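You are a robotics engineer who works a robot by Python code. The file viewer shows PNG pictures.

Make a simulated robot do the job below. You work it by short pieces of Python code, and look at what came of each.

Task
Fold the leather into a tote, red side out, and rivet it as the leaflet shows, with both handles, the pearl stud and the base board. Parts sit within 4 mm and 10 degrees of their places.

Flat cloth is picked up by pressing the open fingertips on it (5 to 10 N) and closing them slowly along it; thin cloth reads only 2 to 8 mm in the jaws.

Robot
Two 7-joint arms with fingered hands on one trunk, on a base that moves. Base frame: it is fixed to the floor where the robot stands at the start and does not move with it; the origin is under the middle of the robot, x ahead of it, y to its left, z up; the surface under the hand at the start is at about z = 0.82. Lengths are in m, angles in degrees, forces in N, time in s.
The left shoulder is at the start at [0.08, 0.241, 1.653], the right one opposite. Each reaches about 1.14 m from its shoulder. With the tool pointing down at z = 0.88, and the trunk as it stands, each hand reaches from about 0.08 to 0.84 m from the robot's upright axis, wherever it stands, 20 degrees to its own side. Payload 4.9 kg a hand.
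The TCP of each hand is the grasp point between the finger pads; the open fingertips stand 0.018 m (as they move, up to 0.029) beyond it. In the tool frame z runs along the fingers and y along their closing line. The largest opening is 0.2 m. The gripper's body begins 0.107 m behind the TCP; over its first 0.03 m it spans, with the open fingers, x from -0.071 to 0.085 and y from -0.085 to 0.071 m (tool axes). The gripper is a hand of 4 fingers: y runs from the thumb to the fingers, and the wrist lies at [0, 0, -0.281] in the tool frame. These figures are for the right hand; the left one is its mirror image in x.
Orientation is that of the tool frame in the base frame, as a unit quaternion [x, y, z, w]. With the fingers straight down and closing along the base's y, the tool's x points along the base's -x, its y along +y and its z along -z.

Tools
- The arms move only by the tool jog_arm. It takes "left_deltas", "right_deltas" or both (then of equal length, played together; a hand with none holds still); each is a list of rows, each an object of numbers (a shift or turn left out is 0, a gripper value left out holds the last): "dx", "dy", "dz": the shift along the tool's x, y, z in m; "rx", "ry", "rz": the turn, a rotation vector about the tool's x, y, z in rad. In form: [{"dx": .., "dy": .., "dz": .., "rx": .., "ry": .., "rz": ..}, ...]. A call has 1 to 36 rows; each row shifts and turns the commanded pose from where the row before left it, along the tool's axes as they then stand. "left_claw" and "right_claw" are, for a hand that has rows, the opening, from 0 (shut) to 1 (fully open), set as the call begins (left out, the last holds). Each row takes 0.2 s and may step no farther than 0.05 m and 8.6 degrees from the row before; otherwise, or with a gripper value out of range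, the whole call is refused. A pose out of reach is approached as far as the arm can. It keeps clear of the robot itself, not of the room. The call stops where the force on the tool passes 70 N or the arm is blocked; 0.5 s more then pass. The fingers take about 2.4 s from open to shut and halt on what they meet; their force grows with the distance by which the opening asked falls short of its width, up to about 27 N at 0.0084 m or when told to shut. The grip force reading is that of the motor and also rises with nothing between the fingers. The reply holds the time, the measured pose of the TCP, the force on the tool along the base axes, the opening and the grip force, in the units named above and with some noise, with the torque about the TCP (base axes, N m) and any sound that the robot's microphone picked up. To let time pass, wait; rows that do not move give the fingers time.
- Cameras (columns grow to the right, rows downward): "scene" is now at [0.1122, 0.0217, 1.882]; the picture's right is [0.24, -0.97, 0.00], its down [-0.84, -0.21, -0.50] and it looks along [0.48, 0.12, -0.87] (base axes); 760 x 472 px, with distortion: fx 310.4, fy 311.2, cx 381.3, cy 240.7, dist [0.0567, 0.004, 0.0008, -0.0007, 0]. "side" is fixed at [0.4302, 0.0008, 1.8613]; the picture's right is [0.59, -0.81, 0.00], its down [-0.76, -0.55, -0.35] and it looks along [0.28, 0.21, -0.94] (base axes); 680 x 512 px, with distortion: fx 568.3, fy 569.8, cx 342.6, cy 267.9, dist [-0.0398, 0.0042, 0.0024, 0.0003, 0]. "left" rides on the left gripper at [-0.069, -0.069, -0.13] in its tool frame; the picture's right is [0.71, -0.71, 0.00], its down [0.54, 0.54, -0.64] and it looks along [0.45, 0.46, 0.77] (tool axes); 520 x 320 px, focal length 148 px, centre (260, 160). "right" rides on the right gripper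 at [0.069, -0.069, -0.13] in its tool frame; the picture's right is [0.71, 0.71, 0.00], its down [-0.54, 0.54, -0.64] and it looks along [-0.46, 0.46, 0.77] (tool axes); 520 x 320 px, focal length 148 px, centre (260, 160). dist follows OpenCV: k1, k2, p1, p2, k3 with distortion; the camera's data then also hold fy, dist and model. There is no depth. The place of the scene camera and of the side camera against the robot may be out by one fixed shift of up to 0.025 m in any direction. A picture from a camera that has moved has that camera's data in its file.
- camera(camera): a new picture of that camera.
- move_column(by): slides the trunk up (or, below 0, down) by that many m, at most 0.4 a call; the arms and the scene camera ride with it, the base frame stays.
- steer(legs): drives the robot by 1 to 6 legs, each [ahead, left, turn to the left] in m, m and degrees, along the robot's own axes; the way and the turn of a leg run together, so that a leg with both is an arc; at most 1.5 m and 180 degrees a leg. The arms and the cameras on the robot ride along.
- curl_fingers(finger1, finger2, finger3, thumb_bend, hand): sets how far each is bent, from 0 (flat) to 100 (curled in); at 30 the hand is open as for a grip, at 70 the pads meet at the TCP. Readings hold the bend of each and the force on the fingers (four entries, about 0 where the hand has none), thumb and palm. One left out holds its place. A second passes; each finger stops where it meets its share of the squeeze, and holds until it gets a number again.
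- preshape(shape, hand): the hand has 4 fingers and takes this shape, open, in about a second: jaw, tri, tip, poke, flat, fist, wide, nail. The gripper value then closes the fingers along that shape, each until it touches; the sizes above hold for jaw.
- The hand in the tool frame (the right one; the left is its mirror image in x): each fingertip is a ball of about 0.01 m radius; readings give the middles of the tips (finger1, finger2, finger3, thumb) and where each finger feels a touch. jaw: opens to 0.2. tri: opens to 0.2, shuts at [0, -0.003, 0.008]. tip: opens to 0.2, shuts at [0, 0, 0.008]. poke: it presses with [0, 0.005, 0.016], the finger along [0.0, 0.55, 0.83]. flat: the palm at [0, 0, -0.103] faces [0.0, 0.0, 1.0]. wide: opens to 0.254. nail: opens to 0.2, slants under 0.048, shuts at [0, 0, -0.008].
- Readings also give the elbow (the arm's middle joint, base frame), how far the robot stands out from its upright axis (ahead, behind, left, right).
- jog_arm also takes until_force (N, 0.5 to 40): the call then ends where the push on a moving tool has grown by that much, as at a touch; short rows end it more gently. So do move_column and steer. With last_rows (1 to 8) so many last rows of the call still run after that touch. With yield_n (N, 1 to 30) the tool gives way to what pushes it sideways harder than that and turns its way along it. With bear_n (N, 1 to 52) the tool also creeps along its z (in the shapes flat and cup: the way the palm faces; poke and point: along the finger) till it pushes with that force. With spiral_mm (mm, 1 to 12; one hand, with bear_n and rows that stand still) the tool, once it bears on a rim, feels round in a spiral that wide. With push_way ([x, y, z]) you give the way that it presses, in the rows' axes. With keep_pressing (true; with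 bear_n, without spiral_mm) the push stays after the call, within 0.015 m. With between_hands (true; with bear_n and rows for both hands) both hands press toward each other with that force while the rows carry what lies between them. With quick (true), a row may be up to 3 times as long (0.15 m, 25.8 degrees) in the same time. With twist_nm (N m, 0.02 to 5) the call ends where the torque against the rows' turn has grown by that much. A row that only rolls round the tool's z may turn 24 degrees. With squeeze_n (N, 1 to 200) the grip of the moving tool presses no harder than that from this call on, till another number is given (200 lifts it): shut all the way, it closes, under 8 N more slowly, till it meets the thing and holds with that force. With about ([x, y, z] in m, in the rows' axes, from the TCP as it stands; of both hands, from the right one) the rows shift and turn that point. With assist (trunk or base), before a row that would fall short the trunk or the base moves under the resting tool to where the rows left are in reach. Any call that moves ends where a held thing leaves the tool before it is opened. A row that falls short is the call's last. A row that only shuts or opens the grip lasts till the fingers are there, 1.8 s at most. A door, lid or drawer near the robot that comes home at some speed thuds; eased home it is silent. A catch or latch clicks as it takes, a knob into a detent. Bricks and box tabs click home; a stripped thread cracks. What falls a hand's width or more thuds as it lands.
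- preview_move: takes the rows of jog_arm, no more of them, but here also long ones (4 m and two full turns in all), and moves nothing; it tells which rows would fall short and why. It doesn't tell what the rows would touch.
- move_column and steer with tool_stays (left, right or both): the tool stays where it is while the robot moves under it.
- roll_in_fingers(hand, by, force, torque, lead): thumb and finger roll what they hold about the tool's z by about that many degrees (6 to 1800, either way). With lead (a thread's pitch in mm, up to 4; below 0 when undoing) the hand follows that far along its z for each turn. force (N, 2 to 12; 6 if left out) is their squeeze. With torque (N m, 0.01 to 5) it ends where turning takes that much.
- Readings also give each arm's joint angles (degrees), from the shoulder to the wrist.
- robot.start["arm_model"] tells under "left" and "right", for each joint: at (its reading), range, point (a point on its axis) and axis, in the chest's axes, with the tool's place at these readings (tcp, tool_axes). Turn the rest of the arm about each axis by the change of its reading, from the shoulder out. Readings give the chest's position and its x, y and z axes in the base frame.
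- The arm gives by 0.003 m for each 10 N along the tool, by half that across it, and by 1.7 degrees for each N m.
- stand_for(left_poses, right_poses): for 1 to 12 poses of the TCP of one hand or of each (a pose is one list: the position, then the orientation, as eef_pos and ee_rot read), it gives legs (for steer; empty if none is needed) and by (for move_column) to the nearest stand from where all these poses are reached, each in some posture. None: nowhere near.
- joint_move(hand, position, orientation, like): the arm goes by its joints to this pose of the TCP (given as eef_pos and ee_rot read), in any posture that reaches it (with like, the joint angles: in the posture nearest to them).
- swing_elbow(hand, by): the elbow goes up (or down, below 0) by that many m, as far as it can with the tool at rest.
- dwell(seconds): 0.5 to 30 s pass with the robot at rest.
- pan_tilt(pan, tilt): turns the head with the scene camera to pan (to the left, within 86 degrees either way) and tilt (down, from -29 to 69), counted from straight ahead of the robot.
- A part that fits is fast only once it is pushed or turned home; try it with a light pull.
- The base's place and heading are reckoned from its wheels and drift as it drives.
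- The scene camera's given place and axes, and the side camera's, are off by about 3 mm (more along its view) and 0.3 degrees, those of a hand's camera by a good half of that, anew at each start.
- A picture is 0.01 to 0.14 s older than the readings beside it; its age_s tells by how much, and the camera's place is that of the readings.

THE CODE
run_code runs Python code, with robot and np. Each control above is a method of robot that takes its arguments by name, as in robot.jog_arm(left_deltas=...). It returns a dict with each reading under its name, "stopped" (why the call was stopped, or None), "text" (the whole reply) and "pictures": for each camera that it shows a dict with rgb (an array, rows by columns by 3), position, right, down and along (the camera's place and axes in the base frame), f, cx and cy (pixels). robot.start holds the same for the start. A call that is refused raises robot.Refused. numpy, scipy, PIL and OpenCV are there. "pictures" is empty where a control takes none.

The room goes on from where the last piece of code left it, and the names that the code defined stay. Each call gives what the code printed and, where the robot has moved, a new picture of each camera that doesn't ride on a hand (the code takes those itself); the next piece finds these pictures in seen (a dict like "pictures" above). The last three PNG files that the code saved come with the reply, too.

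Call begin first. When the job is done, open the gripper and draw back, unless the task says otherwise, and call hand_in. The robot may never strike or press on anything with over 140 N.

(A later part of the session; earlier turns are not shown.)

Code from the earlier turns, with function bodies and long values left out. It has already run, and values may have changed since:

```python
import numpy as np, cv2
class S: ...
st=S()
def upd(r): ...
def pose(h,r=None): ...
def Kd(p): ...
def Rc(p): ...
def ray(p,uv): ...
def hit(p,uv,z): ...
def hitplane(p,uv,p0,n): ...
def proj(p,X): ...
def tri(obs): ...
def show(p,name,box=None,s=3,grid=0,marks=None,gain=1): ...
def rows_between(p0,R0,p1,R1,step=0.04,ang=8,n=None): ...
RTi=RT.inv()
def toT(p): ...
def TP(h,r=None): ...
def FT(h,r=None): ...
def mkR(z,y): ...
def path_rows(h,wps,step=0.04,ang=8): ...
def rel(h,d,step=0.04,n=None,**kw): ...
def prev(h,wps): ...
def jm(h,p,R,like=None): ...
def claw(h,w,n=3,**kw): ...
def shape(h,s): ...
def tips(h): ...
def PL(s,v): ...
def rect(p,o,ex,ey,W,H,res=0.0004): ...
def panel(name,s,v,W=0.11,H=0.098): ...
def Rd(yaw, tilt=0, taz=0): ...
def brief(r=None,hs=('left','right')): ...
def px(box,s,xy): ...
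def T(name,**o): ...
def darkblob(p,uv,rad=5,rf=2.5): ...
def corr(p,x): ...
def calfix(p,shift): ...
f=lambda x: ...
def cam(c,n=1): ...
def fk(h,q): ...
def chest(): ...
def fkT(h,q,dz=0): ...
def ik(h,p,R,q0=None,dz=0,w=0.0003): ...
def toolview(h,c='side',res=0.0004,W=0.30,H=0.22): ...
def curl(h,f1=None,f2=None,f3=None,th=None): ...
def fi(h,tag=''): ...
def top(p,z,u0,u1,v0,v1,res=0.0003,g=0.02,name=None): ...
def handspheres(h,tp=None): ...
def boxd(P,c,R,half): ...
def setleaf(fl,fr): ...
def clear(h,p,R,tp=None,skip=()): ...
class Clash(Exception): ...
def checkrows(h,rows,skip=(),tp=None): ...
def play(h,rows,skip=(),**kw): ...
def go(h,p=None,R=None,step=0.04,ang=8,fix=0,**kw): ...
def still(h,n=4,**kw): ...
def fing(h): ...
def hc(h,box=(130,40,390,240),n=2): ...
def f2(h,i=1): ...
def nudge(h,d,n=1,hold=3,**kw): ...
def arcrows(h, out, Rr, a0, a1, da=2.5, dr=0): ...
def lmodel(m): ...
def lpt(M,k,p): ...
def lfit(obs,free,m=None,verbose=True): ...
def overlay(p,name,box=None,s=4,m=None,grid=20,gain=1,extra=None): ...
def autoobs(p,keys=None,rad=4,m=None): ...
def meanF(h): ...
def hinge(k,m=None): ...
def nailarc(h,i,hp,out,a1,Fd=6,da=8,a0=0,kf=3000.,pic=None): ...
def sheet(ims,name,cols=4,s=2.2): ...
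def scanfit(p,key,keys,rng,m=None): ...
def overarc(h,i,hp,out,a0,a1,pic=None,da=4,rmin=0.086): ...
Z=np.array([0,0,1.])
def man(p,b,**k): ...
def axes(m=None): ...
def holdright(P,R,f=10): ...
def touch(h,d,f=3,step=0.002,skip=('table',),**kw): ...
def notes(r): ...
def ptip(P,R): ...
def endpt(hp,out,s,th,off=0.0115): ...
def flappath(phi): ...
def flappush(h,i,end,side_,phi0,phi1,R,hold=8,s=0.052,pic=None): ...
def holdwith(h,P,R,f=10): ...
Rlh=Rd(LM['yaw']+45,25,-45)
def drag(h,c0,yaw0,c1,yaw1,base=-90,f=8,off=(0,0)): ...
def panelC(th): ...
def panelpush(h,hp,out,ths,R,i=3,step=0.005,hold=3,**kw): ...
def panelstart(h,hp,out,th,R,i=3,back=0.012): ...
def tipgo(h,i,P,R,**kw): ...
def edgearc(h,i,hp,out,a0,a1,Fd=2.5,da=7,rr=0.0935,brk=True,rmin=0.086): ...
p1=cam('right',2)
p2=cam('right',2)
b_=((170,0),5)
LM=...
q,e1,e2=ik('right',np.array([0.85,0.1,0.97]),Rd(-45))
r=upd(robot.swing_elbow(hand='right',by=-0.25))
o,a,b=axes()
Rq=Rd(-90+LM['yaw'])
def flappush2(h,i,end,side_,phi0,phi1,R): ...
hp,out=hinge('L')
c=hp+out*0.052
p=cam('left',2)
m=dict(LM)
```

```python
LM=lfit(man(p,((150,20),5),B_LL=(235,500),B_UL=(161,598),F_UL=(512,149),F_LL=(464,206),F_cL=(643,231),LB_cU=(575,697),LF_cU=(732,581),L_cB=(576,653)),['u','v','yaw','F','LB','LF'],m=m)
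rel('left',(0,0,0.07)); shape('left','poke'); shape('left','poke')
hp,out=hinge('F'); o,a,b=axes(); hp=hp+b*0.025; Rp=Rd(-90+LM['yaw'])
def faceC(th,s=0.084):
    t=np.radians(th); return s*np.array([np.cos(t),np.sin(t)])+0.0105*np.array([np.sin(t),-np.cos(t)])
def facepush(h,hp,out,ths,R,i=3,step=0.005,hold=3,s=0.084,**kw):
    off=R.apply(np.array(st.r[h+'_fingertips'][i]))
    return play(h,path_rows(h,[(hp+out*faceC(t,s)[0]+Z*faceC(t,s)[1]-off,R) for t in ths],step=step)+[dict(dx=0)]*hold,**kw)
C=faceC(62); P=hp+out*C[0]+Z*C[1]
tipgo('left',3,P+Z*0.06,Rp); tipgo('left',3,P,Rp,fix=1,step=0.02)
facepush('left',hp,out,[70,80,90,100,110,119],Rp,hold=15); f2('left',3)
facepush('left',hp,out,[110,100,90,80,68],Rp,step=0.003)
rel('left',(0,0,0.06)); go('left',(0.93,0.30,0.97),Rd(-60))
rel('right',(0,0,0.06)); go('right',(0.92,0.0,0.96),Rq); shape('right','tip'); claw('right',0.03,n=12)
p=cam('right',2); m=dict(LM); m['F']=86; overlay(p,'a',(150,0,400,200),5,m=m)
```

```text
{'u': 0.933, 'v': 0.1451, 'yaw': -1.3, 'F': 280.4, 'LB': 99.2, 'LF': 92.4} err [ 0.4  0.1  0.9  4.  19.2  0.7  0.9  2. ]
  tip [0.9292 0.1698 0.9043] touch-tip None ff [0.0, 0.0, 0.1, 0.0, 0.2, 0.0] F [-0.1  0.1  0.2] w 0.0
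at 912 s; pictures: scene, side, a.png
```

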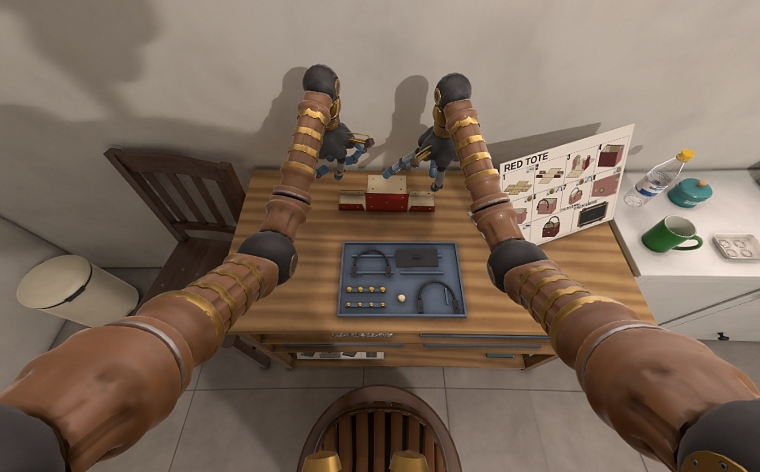

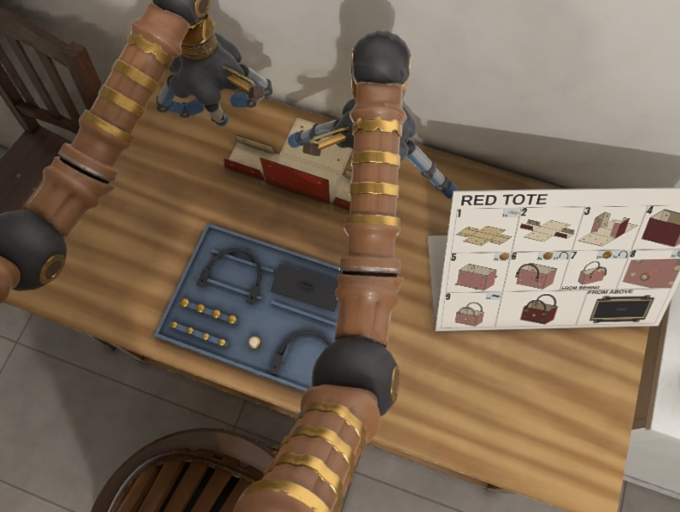

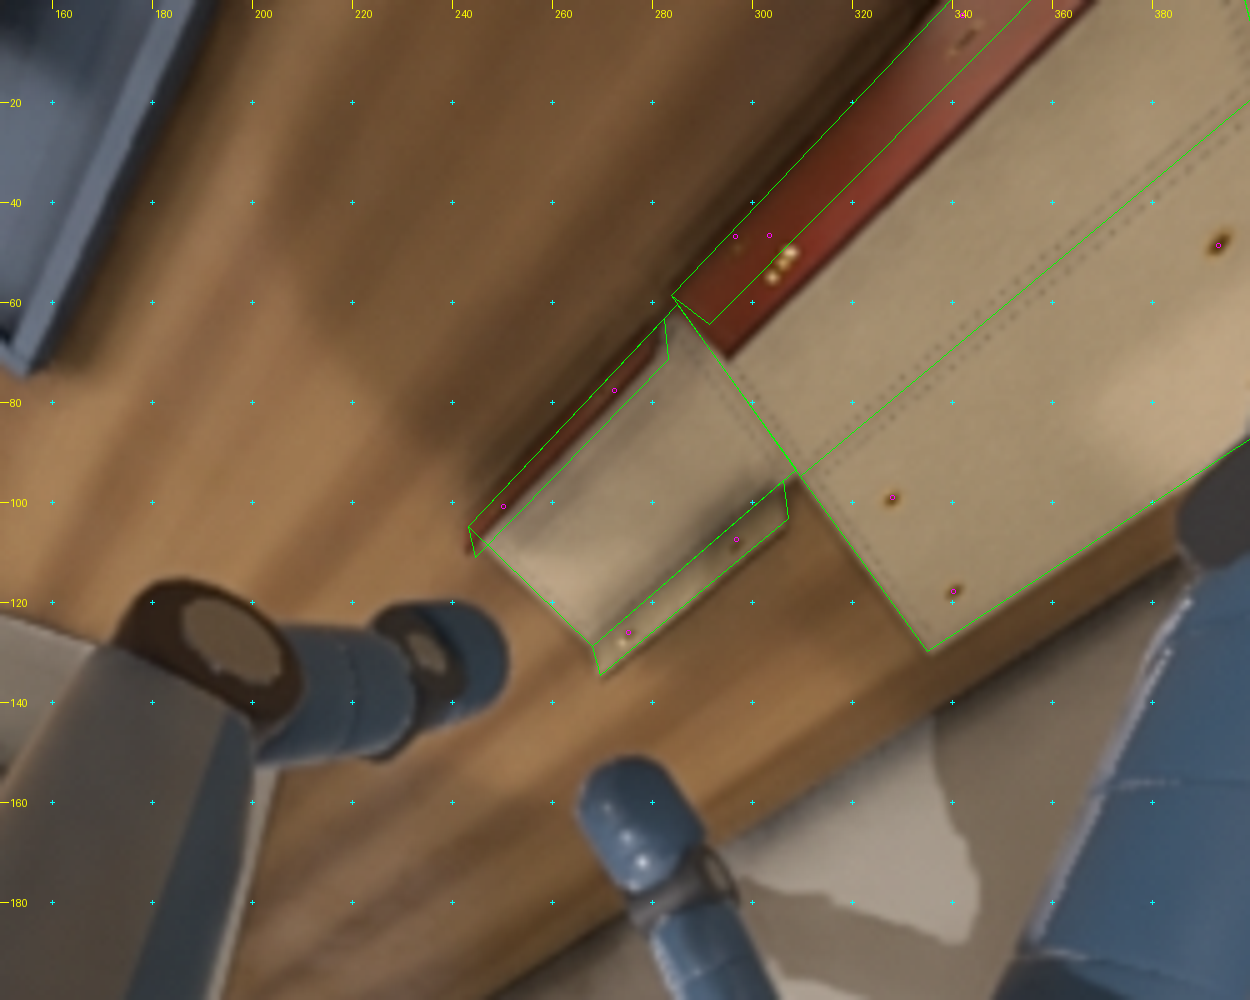

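```python
m=dict(LM); m.update(F=90,RF=92,RB=92,LB=95,LF=93)
LM=lfit(man(p,((150,0),5),B_LR=(892,498),B_UR=(954,592),B_LL=(1219,243),F_cR=(727,359),R_cF=(468,527),RB_cU=(600,676),R_cB=(592,648)),['u','v','yaw','F','RB'],m=m)
hp,out=hinge('F'); o,a,b=axes(); Rp=Rd(LM['yaw'])
go('right',(0.93,-0.01,0.96))
def inC(th,s=0.082):
    t=np.radians(th); return s*np.array([np.cos(t),np.sin(t)])-0.0115*np.array([np.sin(t),-np.cos(t)])
W=lambda th: hp+b*0.055+out*inC(th)[0]+Z*inC(th)[1]
tipgo('left',3,W(102)+Z*0.06,Rp); tipgo('left',3,W(102),Rp,fix=1,step=0.02)
for th in (90,80,70,60,54): tipgo('left',3,W(th),Rp,step=0.005)
still('left',5); f2('left',3)
for th in (70,85,100): tipgo('left',3,W(th),Rp,step=0.004)
rel('left',(0,0,0.06)); go('left',(0.90,0.40,0.97),Rd(-60))
hp,out=hinge('R'); G=hp+out*0.074+a*0.0325+Z*0.0225
Rq=Rd(-90+LM['yaw'])
go('right',G+Z*0.06,Rq,fix=1)
p=cam('right',2); m=dict(LM); m['F']=84; overlay(p,'a',(150,0,400,200),5,m=m,extra=[G])
```

```text
{'u': 0.9324, 'v': 0.1447, 'yaw': -1.0, 'F': 91.4, 'RB': 93.5} err [0.1 0.3 0.4 0.4 0.4 0.  0.2]
Traceback (most recent call last):
  File "code86", line 10, in <module>
    for th in (90,80,70,60,54): tipgo('left',3,W(th),Rp,step=0.005)
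                                ~~~~~^^^^^^^^^^^^^^^^^^^^^^^^^^^^^^
  File "code76", line 2, in tipgo
    def tipgo(h,i,P,R,**kw): return go(h,np.array(P)-R.apply(np.array(st.r[h+'_fingertips'][i])),R,**kw)
                                    ~~^^^^^^^^^^^^^^^^^^^^^^^^^^^^^^^^^^^^^^^^^^^^^^^^^^^^^^^^^^^^^^^^^^
Clash: left row 1/2: other 0.0039 at [0.8613 0.2018 0.9054]
at 921 s; pictures: scene, side
```

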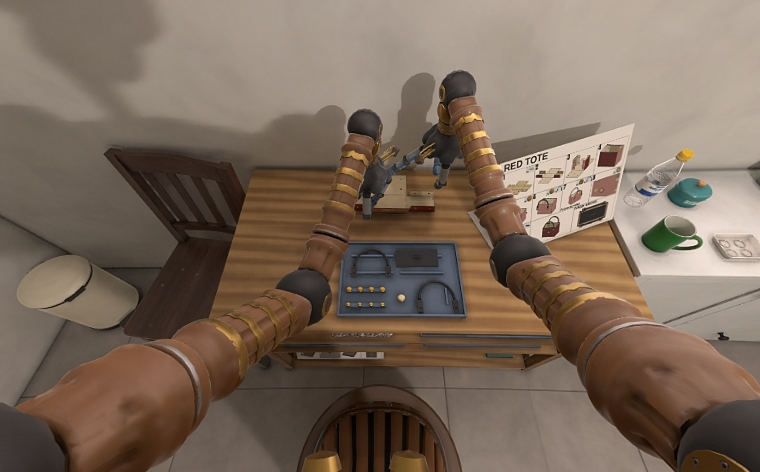

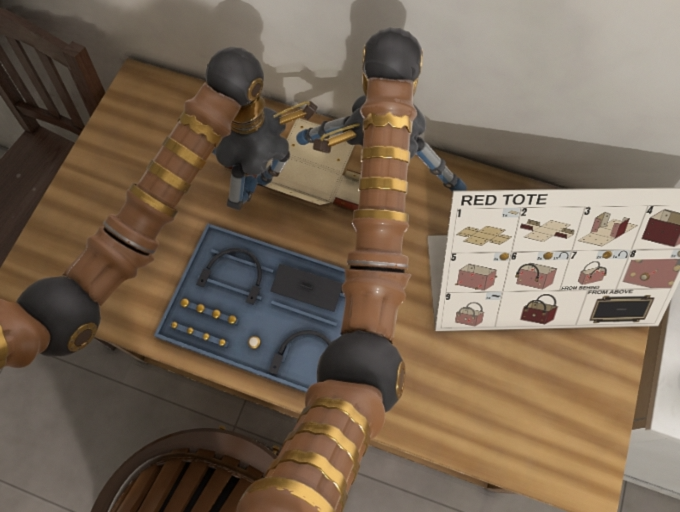

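```python
still('left',12); f2('left',3)
for th in (70,85,100): tipgo('left',3,W(th)+b*0.004,Rp,step=0.004)
rel('left',(0,0.02,0.06)); go('left',(0.90,0.40,0.97),Rd(-60))
hp,out=hinge('R'); G=hp+out*0.074+a*0.0325+Z*0.0225
Rq=Rd(-90+LM['yaw'])
go('right',G+Z*0.07,Rq,fix=1)
p=cam('right',2); m=dict(LM); m['F']=84; overlay(p,'a',(150,0,400,200),5,m=m,extra=[G])
```

```text
tip [0.8647 0.2016 0.8988] touch-tip None ff [0.1, 0.0, 0.0, 0.0, 0.1, 0.0] F [ 0.3 -0.1 -0. ] w 0.0
at 934 s; pictures: scene, side, a.png
```

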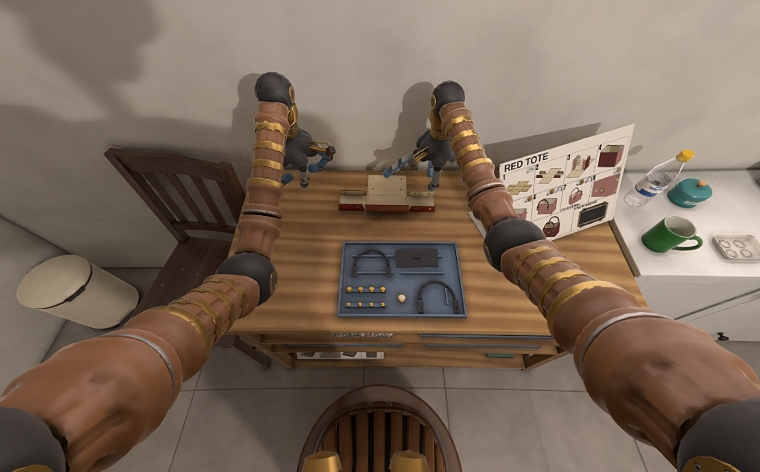

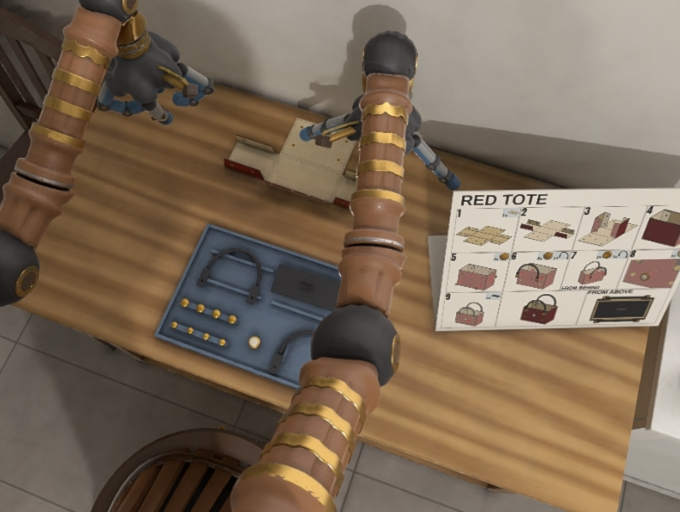

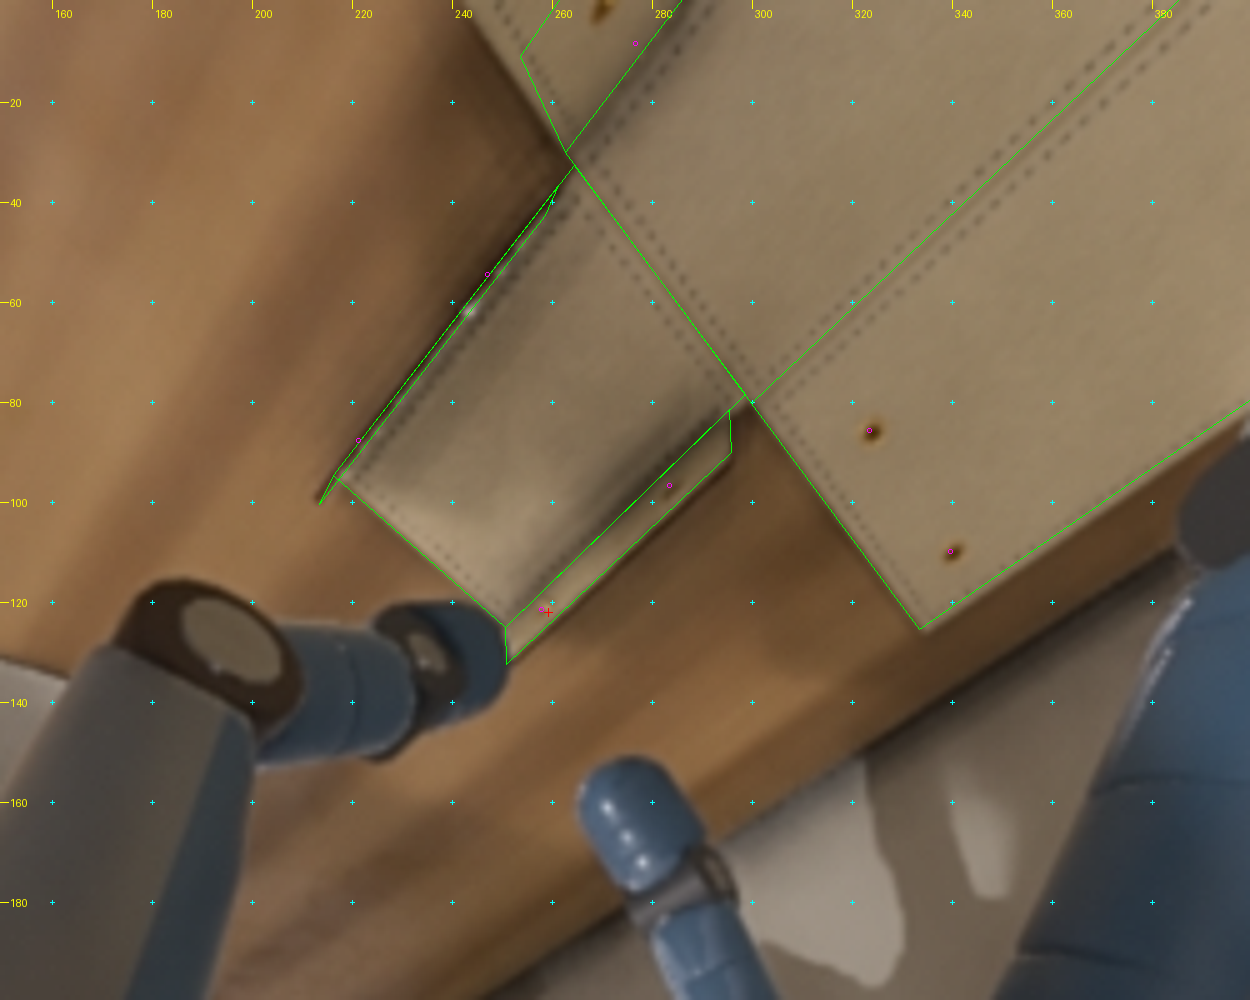

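```python
LM['F']=72
go('right',G+Z*0.008,Rq,fix=2,step=0.02)
r=claw('right',0.0,n=10,squeeze_n=2); fing('right'); fi('right')
show(hc('right'),'a',s=4)
```

```text
ff [0.0, 1.5, 0.0, 0.0, 1.5, 0.0] w 0.0007 gf 1.5 meanF [-0.1 -0.   0. ] p [0.9622 0.0026 0.8515] tips [[0.972, 0.003, 0.8436], [0.9529, 0.0036, 0.8438]] touch [None, [0.9638, 0.0033, 0.8433], None, [0.962, 0.0029, 0.8447]]
 [[0.1376, -0.0004, -0.0072], [0.0006, 0.0098, 0.0079], [-0.1408, -0.0003, -0.0086], [0.0008, -0.0093, 0.0077]] [11.0, 70.0, 0.0, 70.0] 0.0007 1.5 [0.0, 1.5, 0.0, 0.0, 1.5, 0.0] tip
at 939 s; pictures: scene, side, a.png
```

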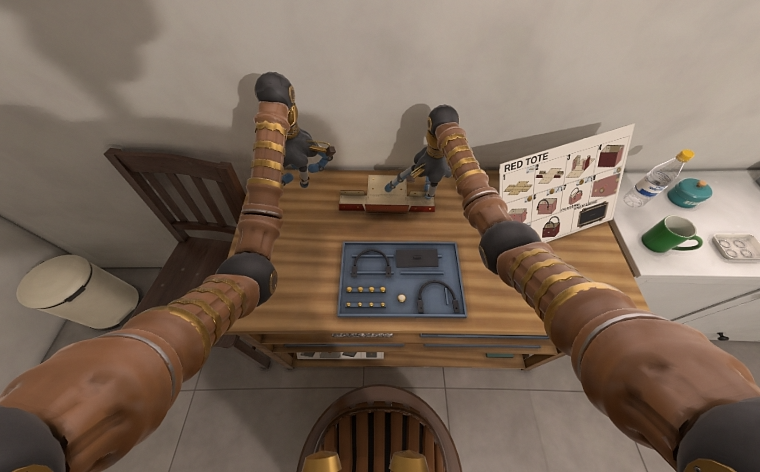

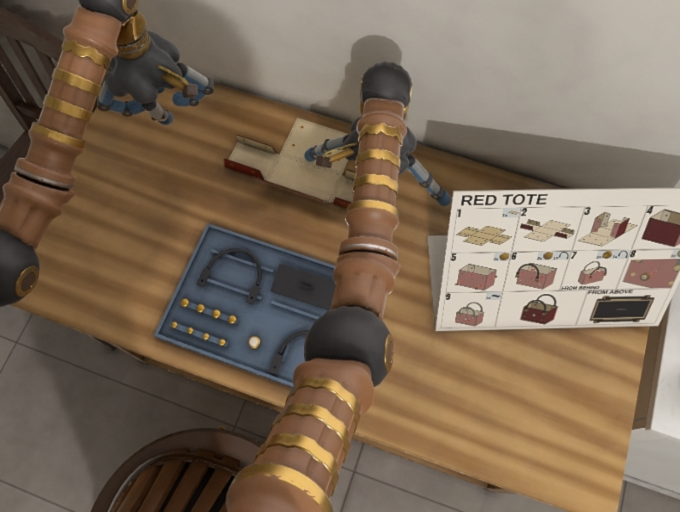

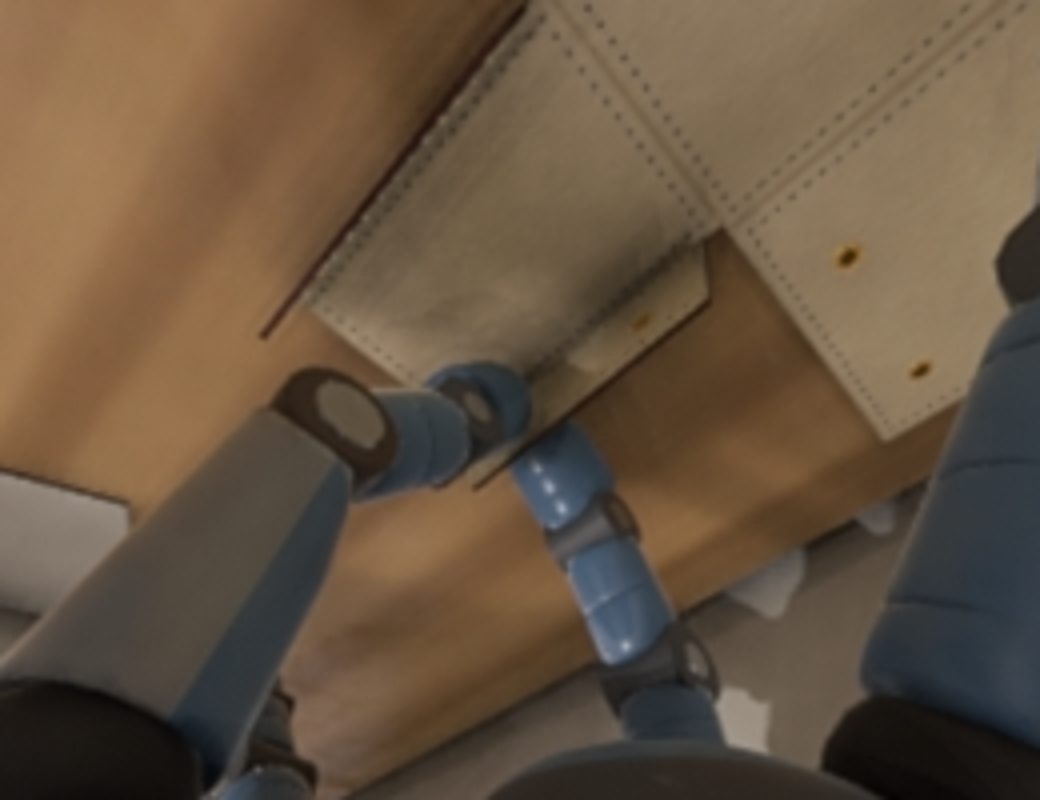

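```python
e=tips('right')[[1,3]].mean(0)-hp; rr=np.hypot(e@out,e@Z); al=np.degrees(np.arctan2(e@Z,e@out)); print(rr,al)
ims=[]
for a0,a1 in((0,25),(25,55),(55,85),(85,107)):
    r=play('right',arcrows('right',out,rr,al+a0,al+a1,da=2.5)+[dict(dx=0)]*2); fing('right'); ims.append(hc('right',(150,10,400,200),1))
    if r['stopped']: break
sheet(ims,'a',2,3)
```

```text
0.07425913257909798 16.790316420188887
  ff [0.0, 1.6, 0.0, 0.0, 1.5, 0.0] w 0.0008 gf 1.4 meanF [ 0.5 -0.6  0. ] p [0.9613 0.0185 0.8803] tips [[0.9711, 0.0189, 0.8724], [0.952, 0.0194, 0.8726]] touch [None, [0.9639, 0.0181, 0.8722], None, [0.9606, 0.019, 0.8725]]
  ff [0.0, 1.7, 0.0, 0.0, 1.6, 0.0] w 0.0007 gf 2.3 meanF [ 0.2 -0.  -0.1] p [0.9629 0.0498 0.9022] tips [[0.9736, 0.0499, 0.8939], [0.9546, 0.0504, 0.8945]] touch [None, [0.9653, 0.0493, 0.894], None, [0.9633, 0.0494, 0.8942]]
  ff [0.0, 1.6, 0.0, 0.1, 1.7, 0.1] w 0.0007 gf 1.5 meanF [0.5 0.4 0.6] p [0.9633 0.0878 0.9024] tips [[0.974, 0.0878, 0.8941], [0.955, 0.0884, 0.8947]] touch [None, [0.9654, 0.0867, 0.894], None, [0.9629, 0.0877, 0.895]]
  ff [0.1, 1.8, 0.0, 0.1, 1.5, 0.1] w 0.0007 gf 2.2 meanF [ 0.3 -0.1  0.1] p [0.963  0.1136 0.8934] tips [[0.9743, 0.1148, 0.8854], [0.9547, 0.1142, 0.8857]] touch [None, [0.9651, 0.1138, 0.8849], None, [0.9635, 0.1146, 0.8855]]
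at 950 s; pictures: scene, side, a.png
```

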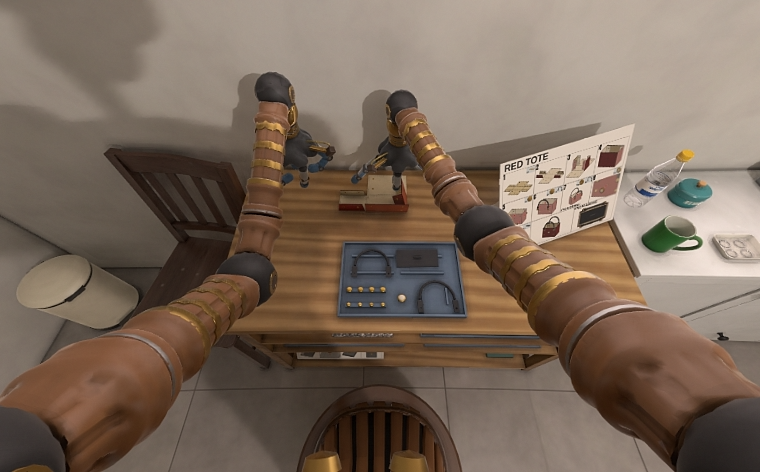

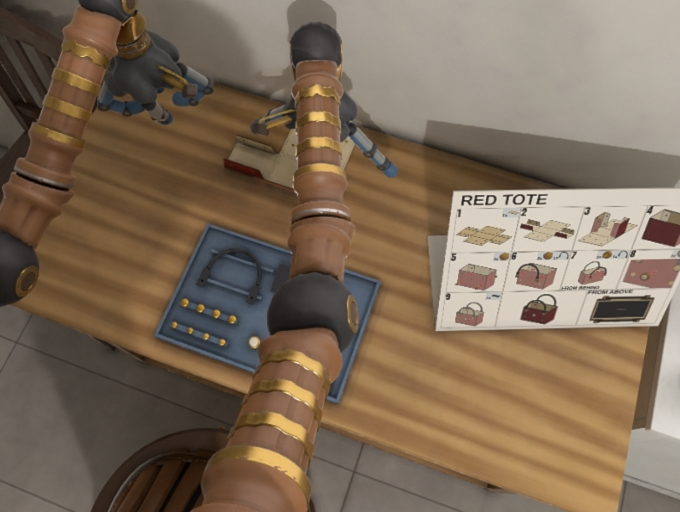

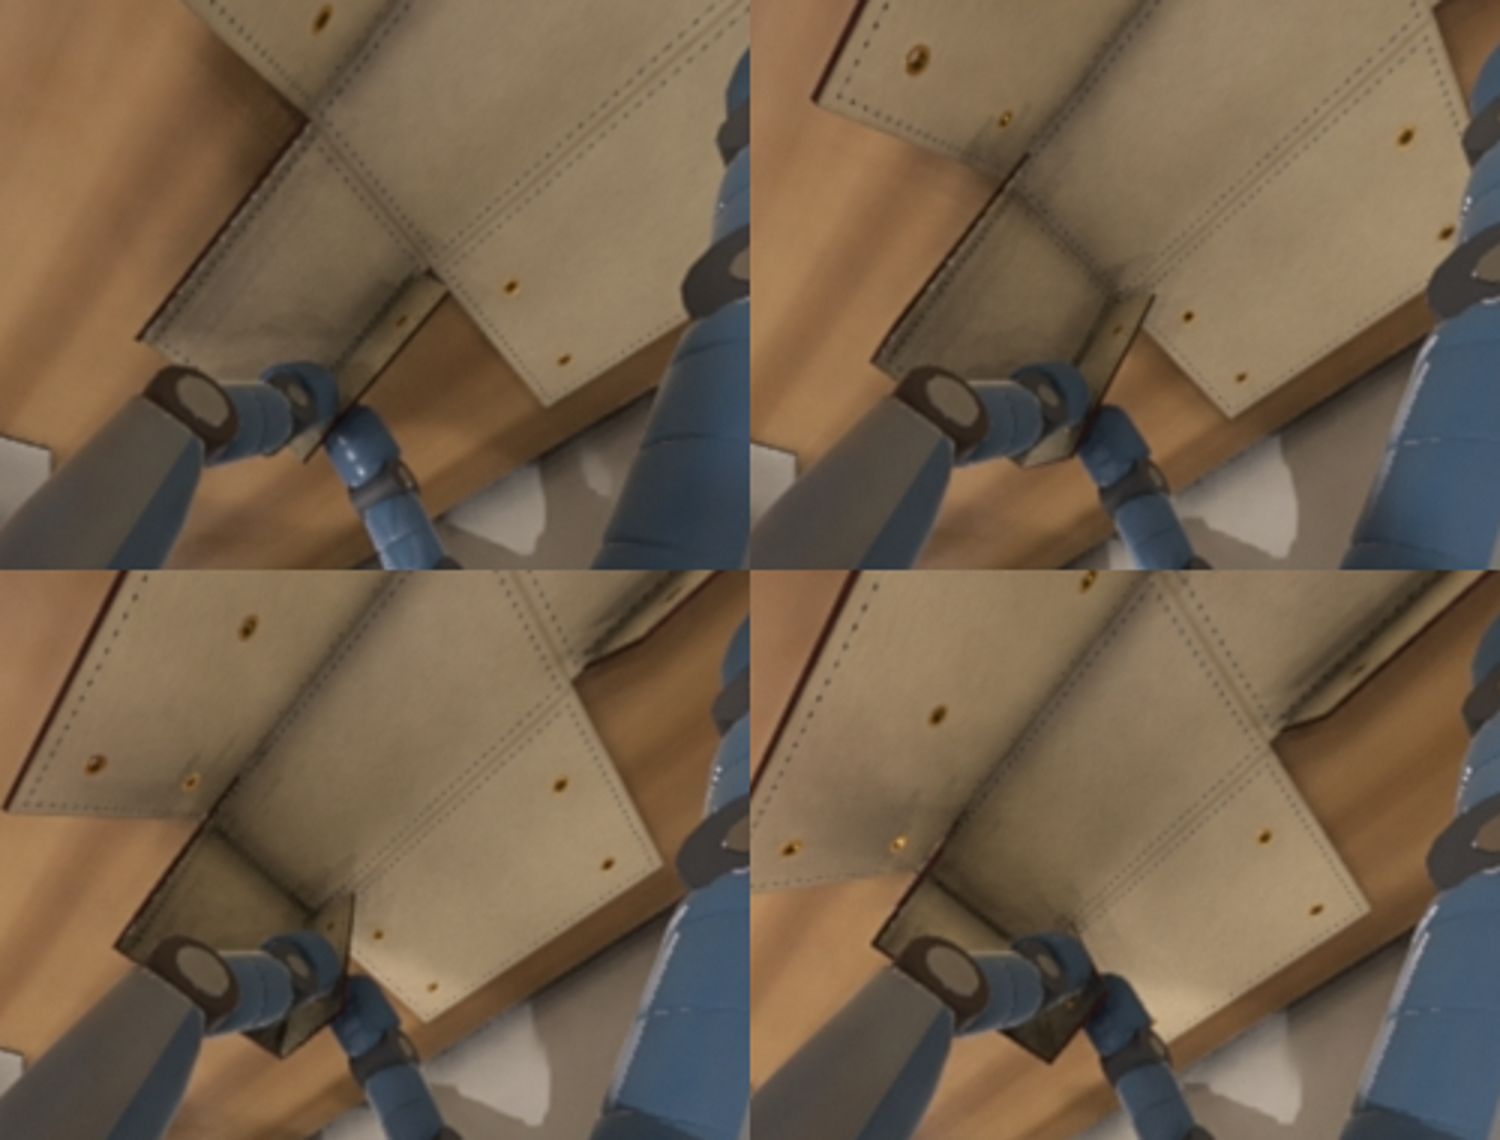

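```python
upd(robot.dwell(seconds=5))
play('right',arcrows('right',out,rr,al+107,al+90,da=2)+[dict(dx=0)]*2)
claw('right',0.022,n=6); rel('right',(0,0,0.07),step=0.015)
go('right',(0.92,0.02,0.98),Rq); upd(robot.dwell(seconds=2))
p=cam('right',2); m=dict(LM); m['R']=88; overlay(p,'a',(150,0,400,200),5,m=m)
go('right',(0.78,-0.0,1.0),Rd(-45,25,45))
go('left',(0.94,0.30,0.96),Rq); shape('left','tip'); claw('left',0.03,n=12)
hp,out=hinge('L'); G=hp+out*0.074+a*0.0325+Z*0.0225
go('left',G+Z*0.08,Rq,fix=1)
p2=cam('left',2); overlay(p2,'b',(120,0,370,200),5,m=m,extra=[G])
```

```text
at 975 s; pictures: scene, side, a.png, b.png
```

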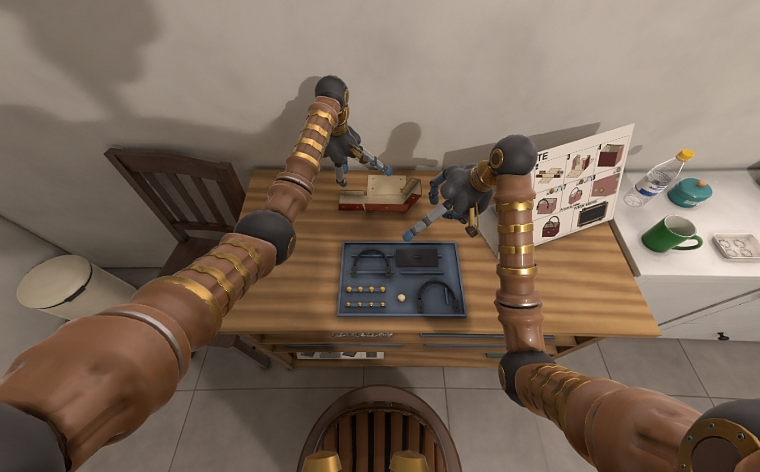

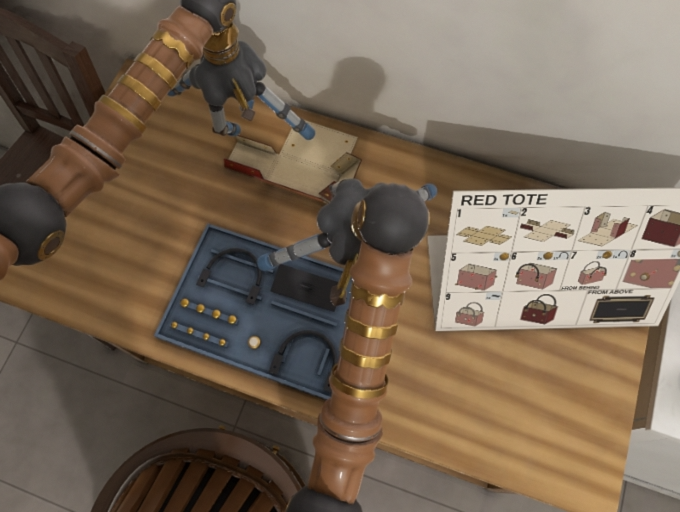

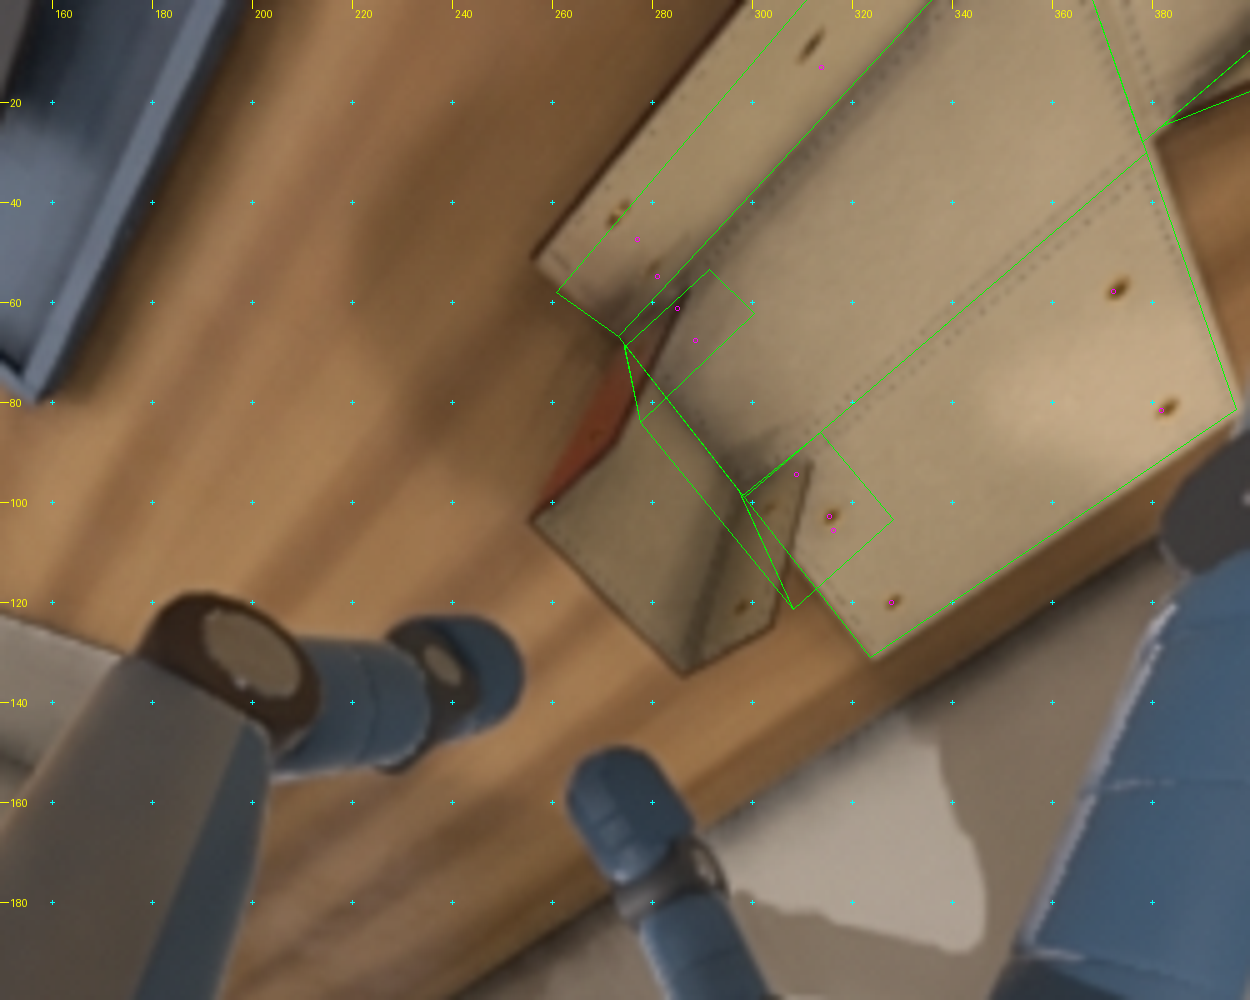

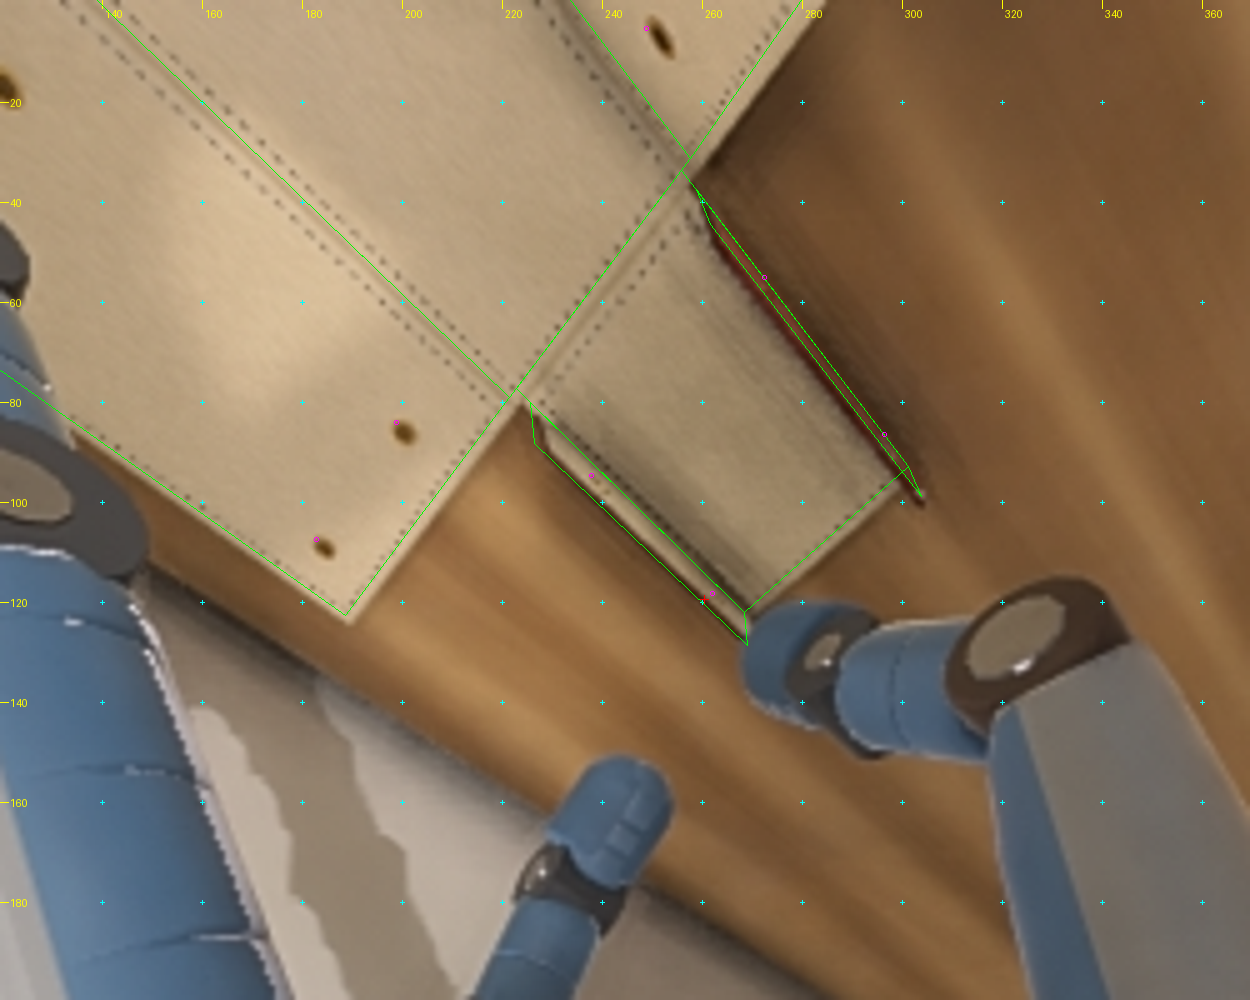

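```python
import inspect
import types
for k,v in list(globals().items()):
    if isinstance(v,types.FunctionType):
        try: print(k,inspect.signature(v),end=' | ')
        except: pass
LM['R']=62;LM['F']=69
ps=cam('side'); overlay(ps,'a',(150,150,450,420),3)
pl=cam('left'); overlay(pl,'b',None,2)
```

```text
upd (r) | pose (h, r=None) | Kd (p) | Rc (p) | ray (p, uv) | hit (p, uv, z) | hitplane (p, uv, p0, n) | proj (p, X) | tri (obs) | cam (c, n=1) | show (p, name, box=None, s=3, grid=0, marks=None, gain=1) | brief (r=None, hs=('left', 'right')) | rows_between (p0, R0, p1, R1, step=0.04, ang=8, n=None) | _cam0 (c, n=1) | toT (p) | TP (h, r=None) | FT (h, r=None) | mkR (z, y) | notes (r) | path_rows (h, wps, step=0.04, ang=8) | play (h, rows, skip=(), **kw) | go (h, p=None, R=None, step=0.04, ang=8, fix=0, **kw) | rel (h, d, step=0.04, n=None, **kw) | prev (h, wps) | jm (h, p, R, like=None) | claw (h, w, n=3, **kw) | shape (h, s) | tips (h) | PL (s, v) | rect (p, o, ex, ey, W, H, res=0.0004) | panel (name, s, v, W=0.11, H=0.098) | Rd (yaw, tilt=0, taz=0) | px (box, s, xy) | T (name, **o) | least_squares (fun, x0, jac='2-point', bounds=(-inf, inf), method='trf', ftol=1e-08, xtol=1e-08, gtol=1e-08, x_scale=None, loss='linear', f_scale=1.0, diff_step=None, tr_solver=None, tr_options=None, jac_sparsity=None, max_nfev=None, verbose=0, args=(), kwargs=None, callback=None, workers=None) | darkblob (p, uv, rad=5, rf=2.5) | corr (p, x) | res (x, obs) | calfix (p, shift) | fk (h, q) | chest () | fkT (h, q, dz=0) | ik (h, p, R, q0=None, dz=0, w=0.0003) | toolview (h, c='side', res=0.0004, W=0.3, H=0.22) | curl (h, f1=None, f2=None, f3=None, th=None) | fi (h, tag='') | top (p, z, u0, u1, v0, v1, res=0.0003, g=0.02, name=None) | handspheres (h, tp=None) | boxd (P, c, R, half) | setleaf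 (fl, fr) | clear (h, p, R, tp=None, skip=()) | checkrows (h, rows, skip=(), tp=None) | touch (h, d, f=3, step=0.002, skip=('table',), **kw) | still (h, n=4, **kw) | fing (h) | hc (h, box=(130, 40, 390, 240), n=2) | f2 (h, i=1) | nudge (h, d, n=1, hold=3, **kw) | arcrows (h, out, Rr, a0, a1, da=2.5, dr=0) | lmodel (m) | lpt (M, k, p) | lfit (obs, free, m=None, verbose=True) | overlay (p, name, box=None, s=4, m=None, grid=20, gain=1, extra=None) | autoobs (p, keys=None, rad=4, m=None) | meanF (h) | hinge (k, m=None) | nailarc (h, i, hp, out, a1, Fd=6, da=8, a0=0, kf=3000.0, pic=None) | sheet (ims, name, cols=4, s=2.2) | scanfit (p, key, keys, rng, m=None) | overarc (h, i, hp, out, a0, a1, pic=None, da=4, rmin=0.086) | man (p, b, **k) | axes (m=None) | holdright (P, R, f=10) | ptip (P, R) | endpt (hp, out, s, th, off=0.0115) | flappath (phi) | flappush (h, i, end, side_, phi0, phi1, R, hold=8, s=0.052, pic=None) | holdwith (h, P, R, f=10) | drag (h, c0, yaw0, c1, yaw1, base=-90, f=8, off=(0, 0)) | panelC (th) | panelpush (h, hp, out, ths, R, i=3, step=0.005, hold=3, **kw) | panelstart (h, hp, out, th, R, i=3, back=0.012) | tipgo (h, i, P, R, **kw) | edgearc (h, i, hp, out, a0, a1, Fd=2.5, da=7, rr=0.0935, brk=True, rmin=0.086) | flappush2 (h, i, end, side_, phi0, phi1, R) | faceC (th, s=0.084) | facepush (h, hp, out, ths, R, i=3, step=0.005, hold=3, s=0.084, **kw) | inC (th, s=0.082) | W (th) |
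at 975 s; pictures: a.png, b.png
```

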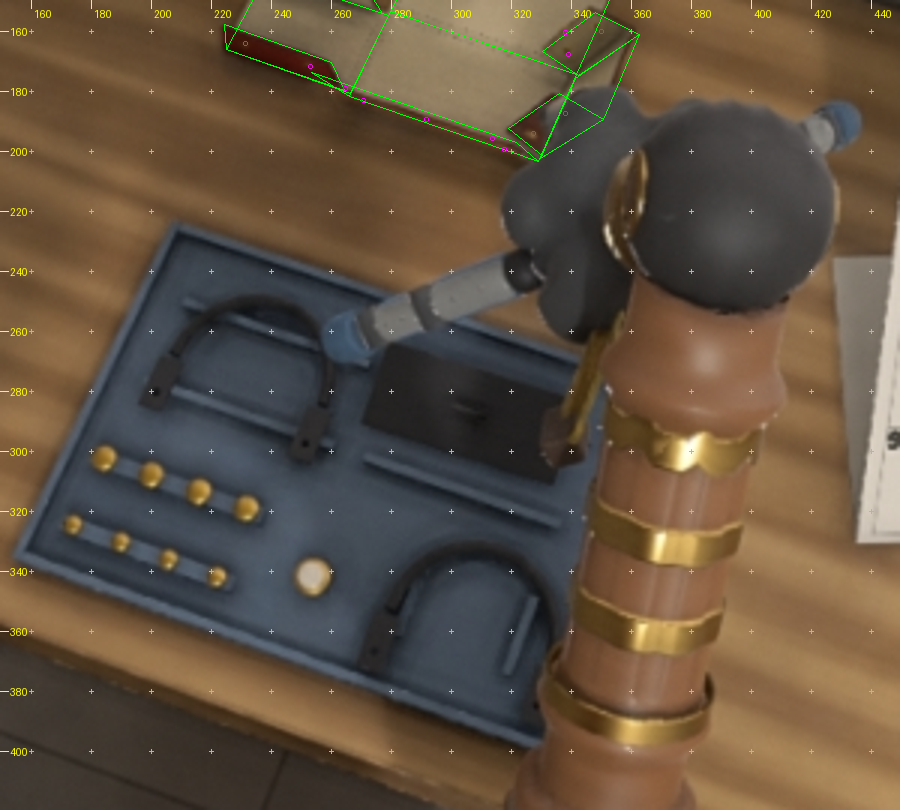

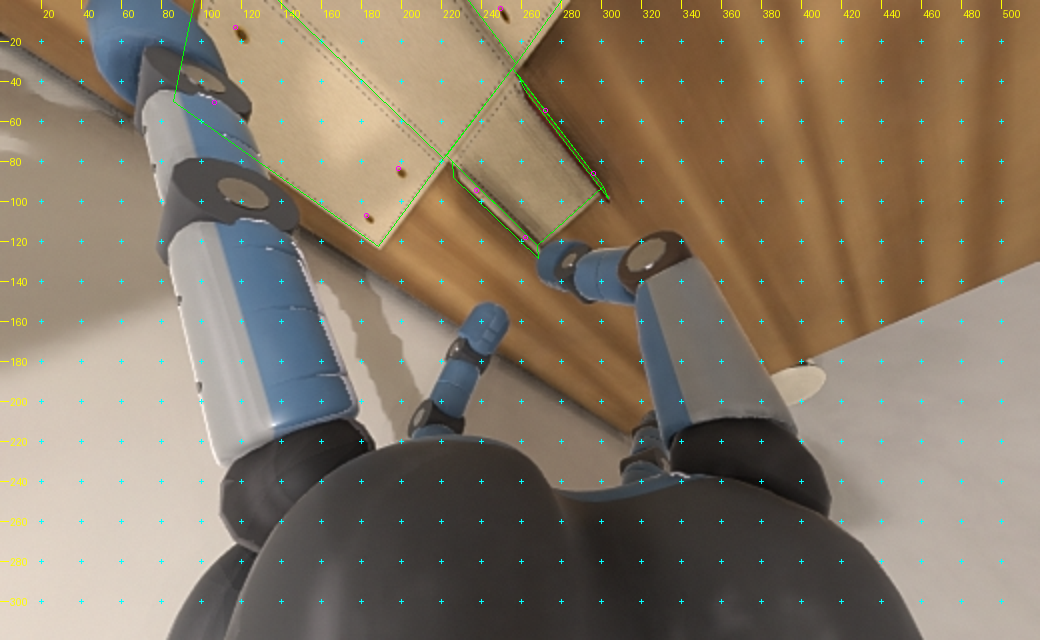

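```python
overlay(ps,'a',None,1.6)
psc=cam('scene'); show(psc,'b',None,1.5)
import os; print(sorted(os.listdir('.')))
```

```text
['.link', '.mark', '.new', '.shown', 'a.png', 'b.png', 'c.png', 'h2.py', 'h3.py', 'h4.py', 'helpers.py', 'left.png', 'now.json', 'pics', 'printed.txt', 'right.png', 'side.png']
at 975 s; pictures: a.png, b.png
```

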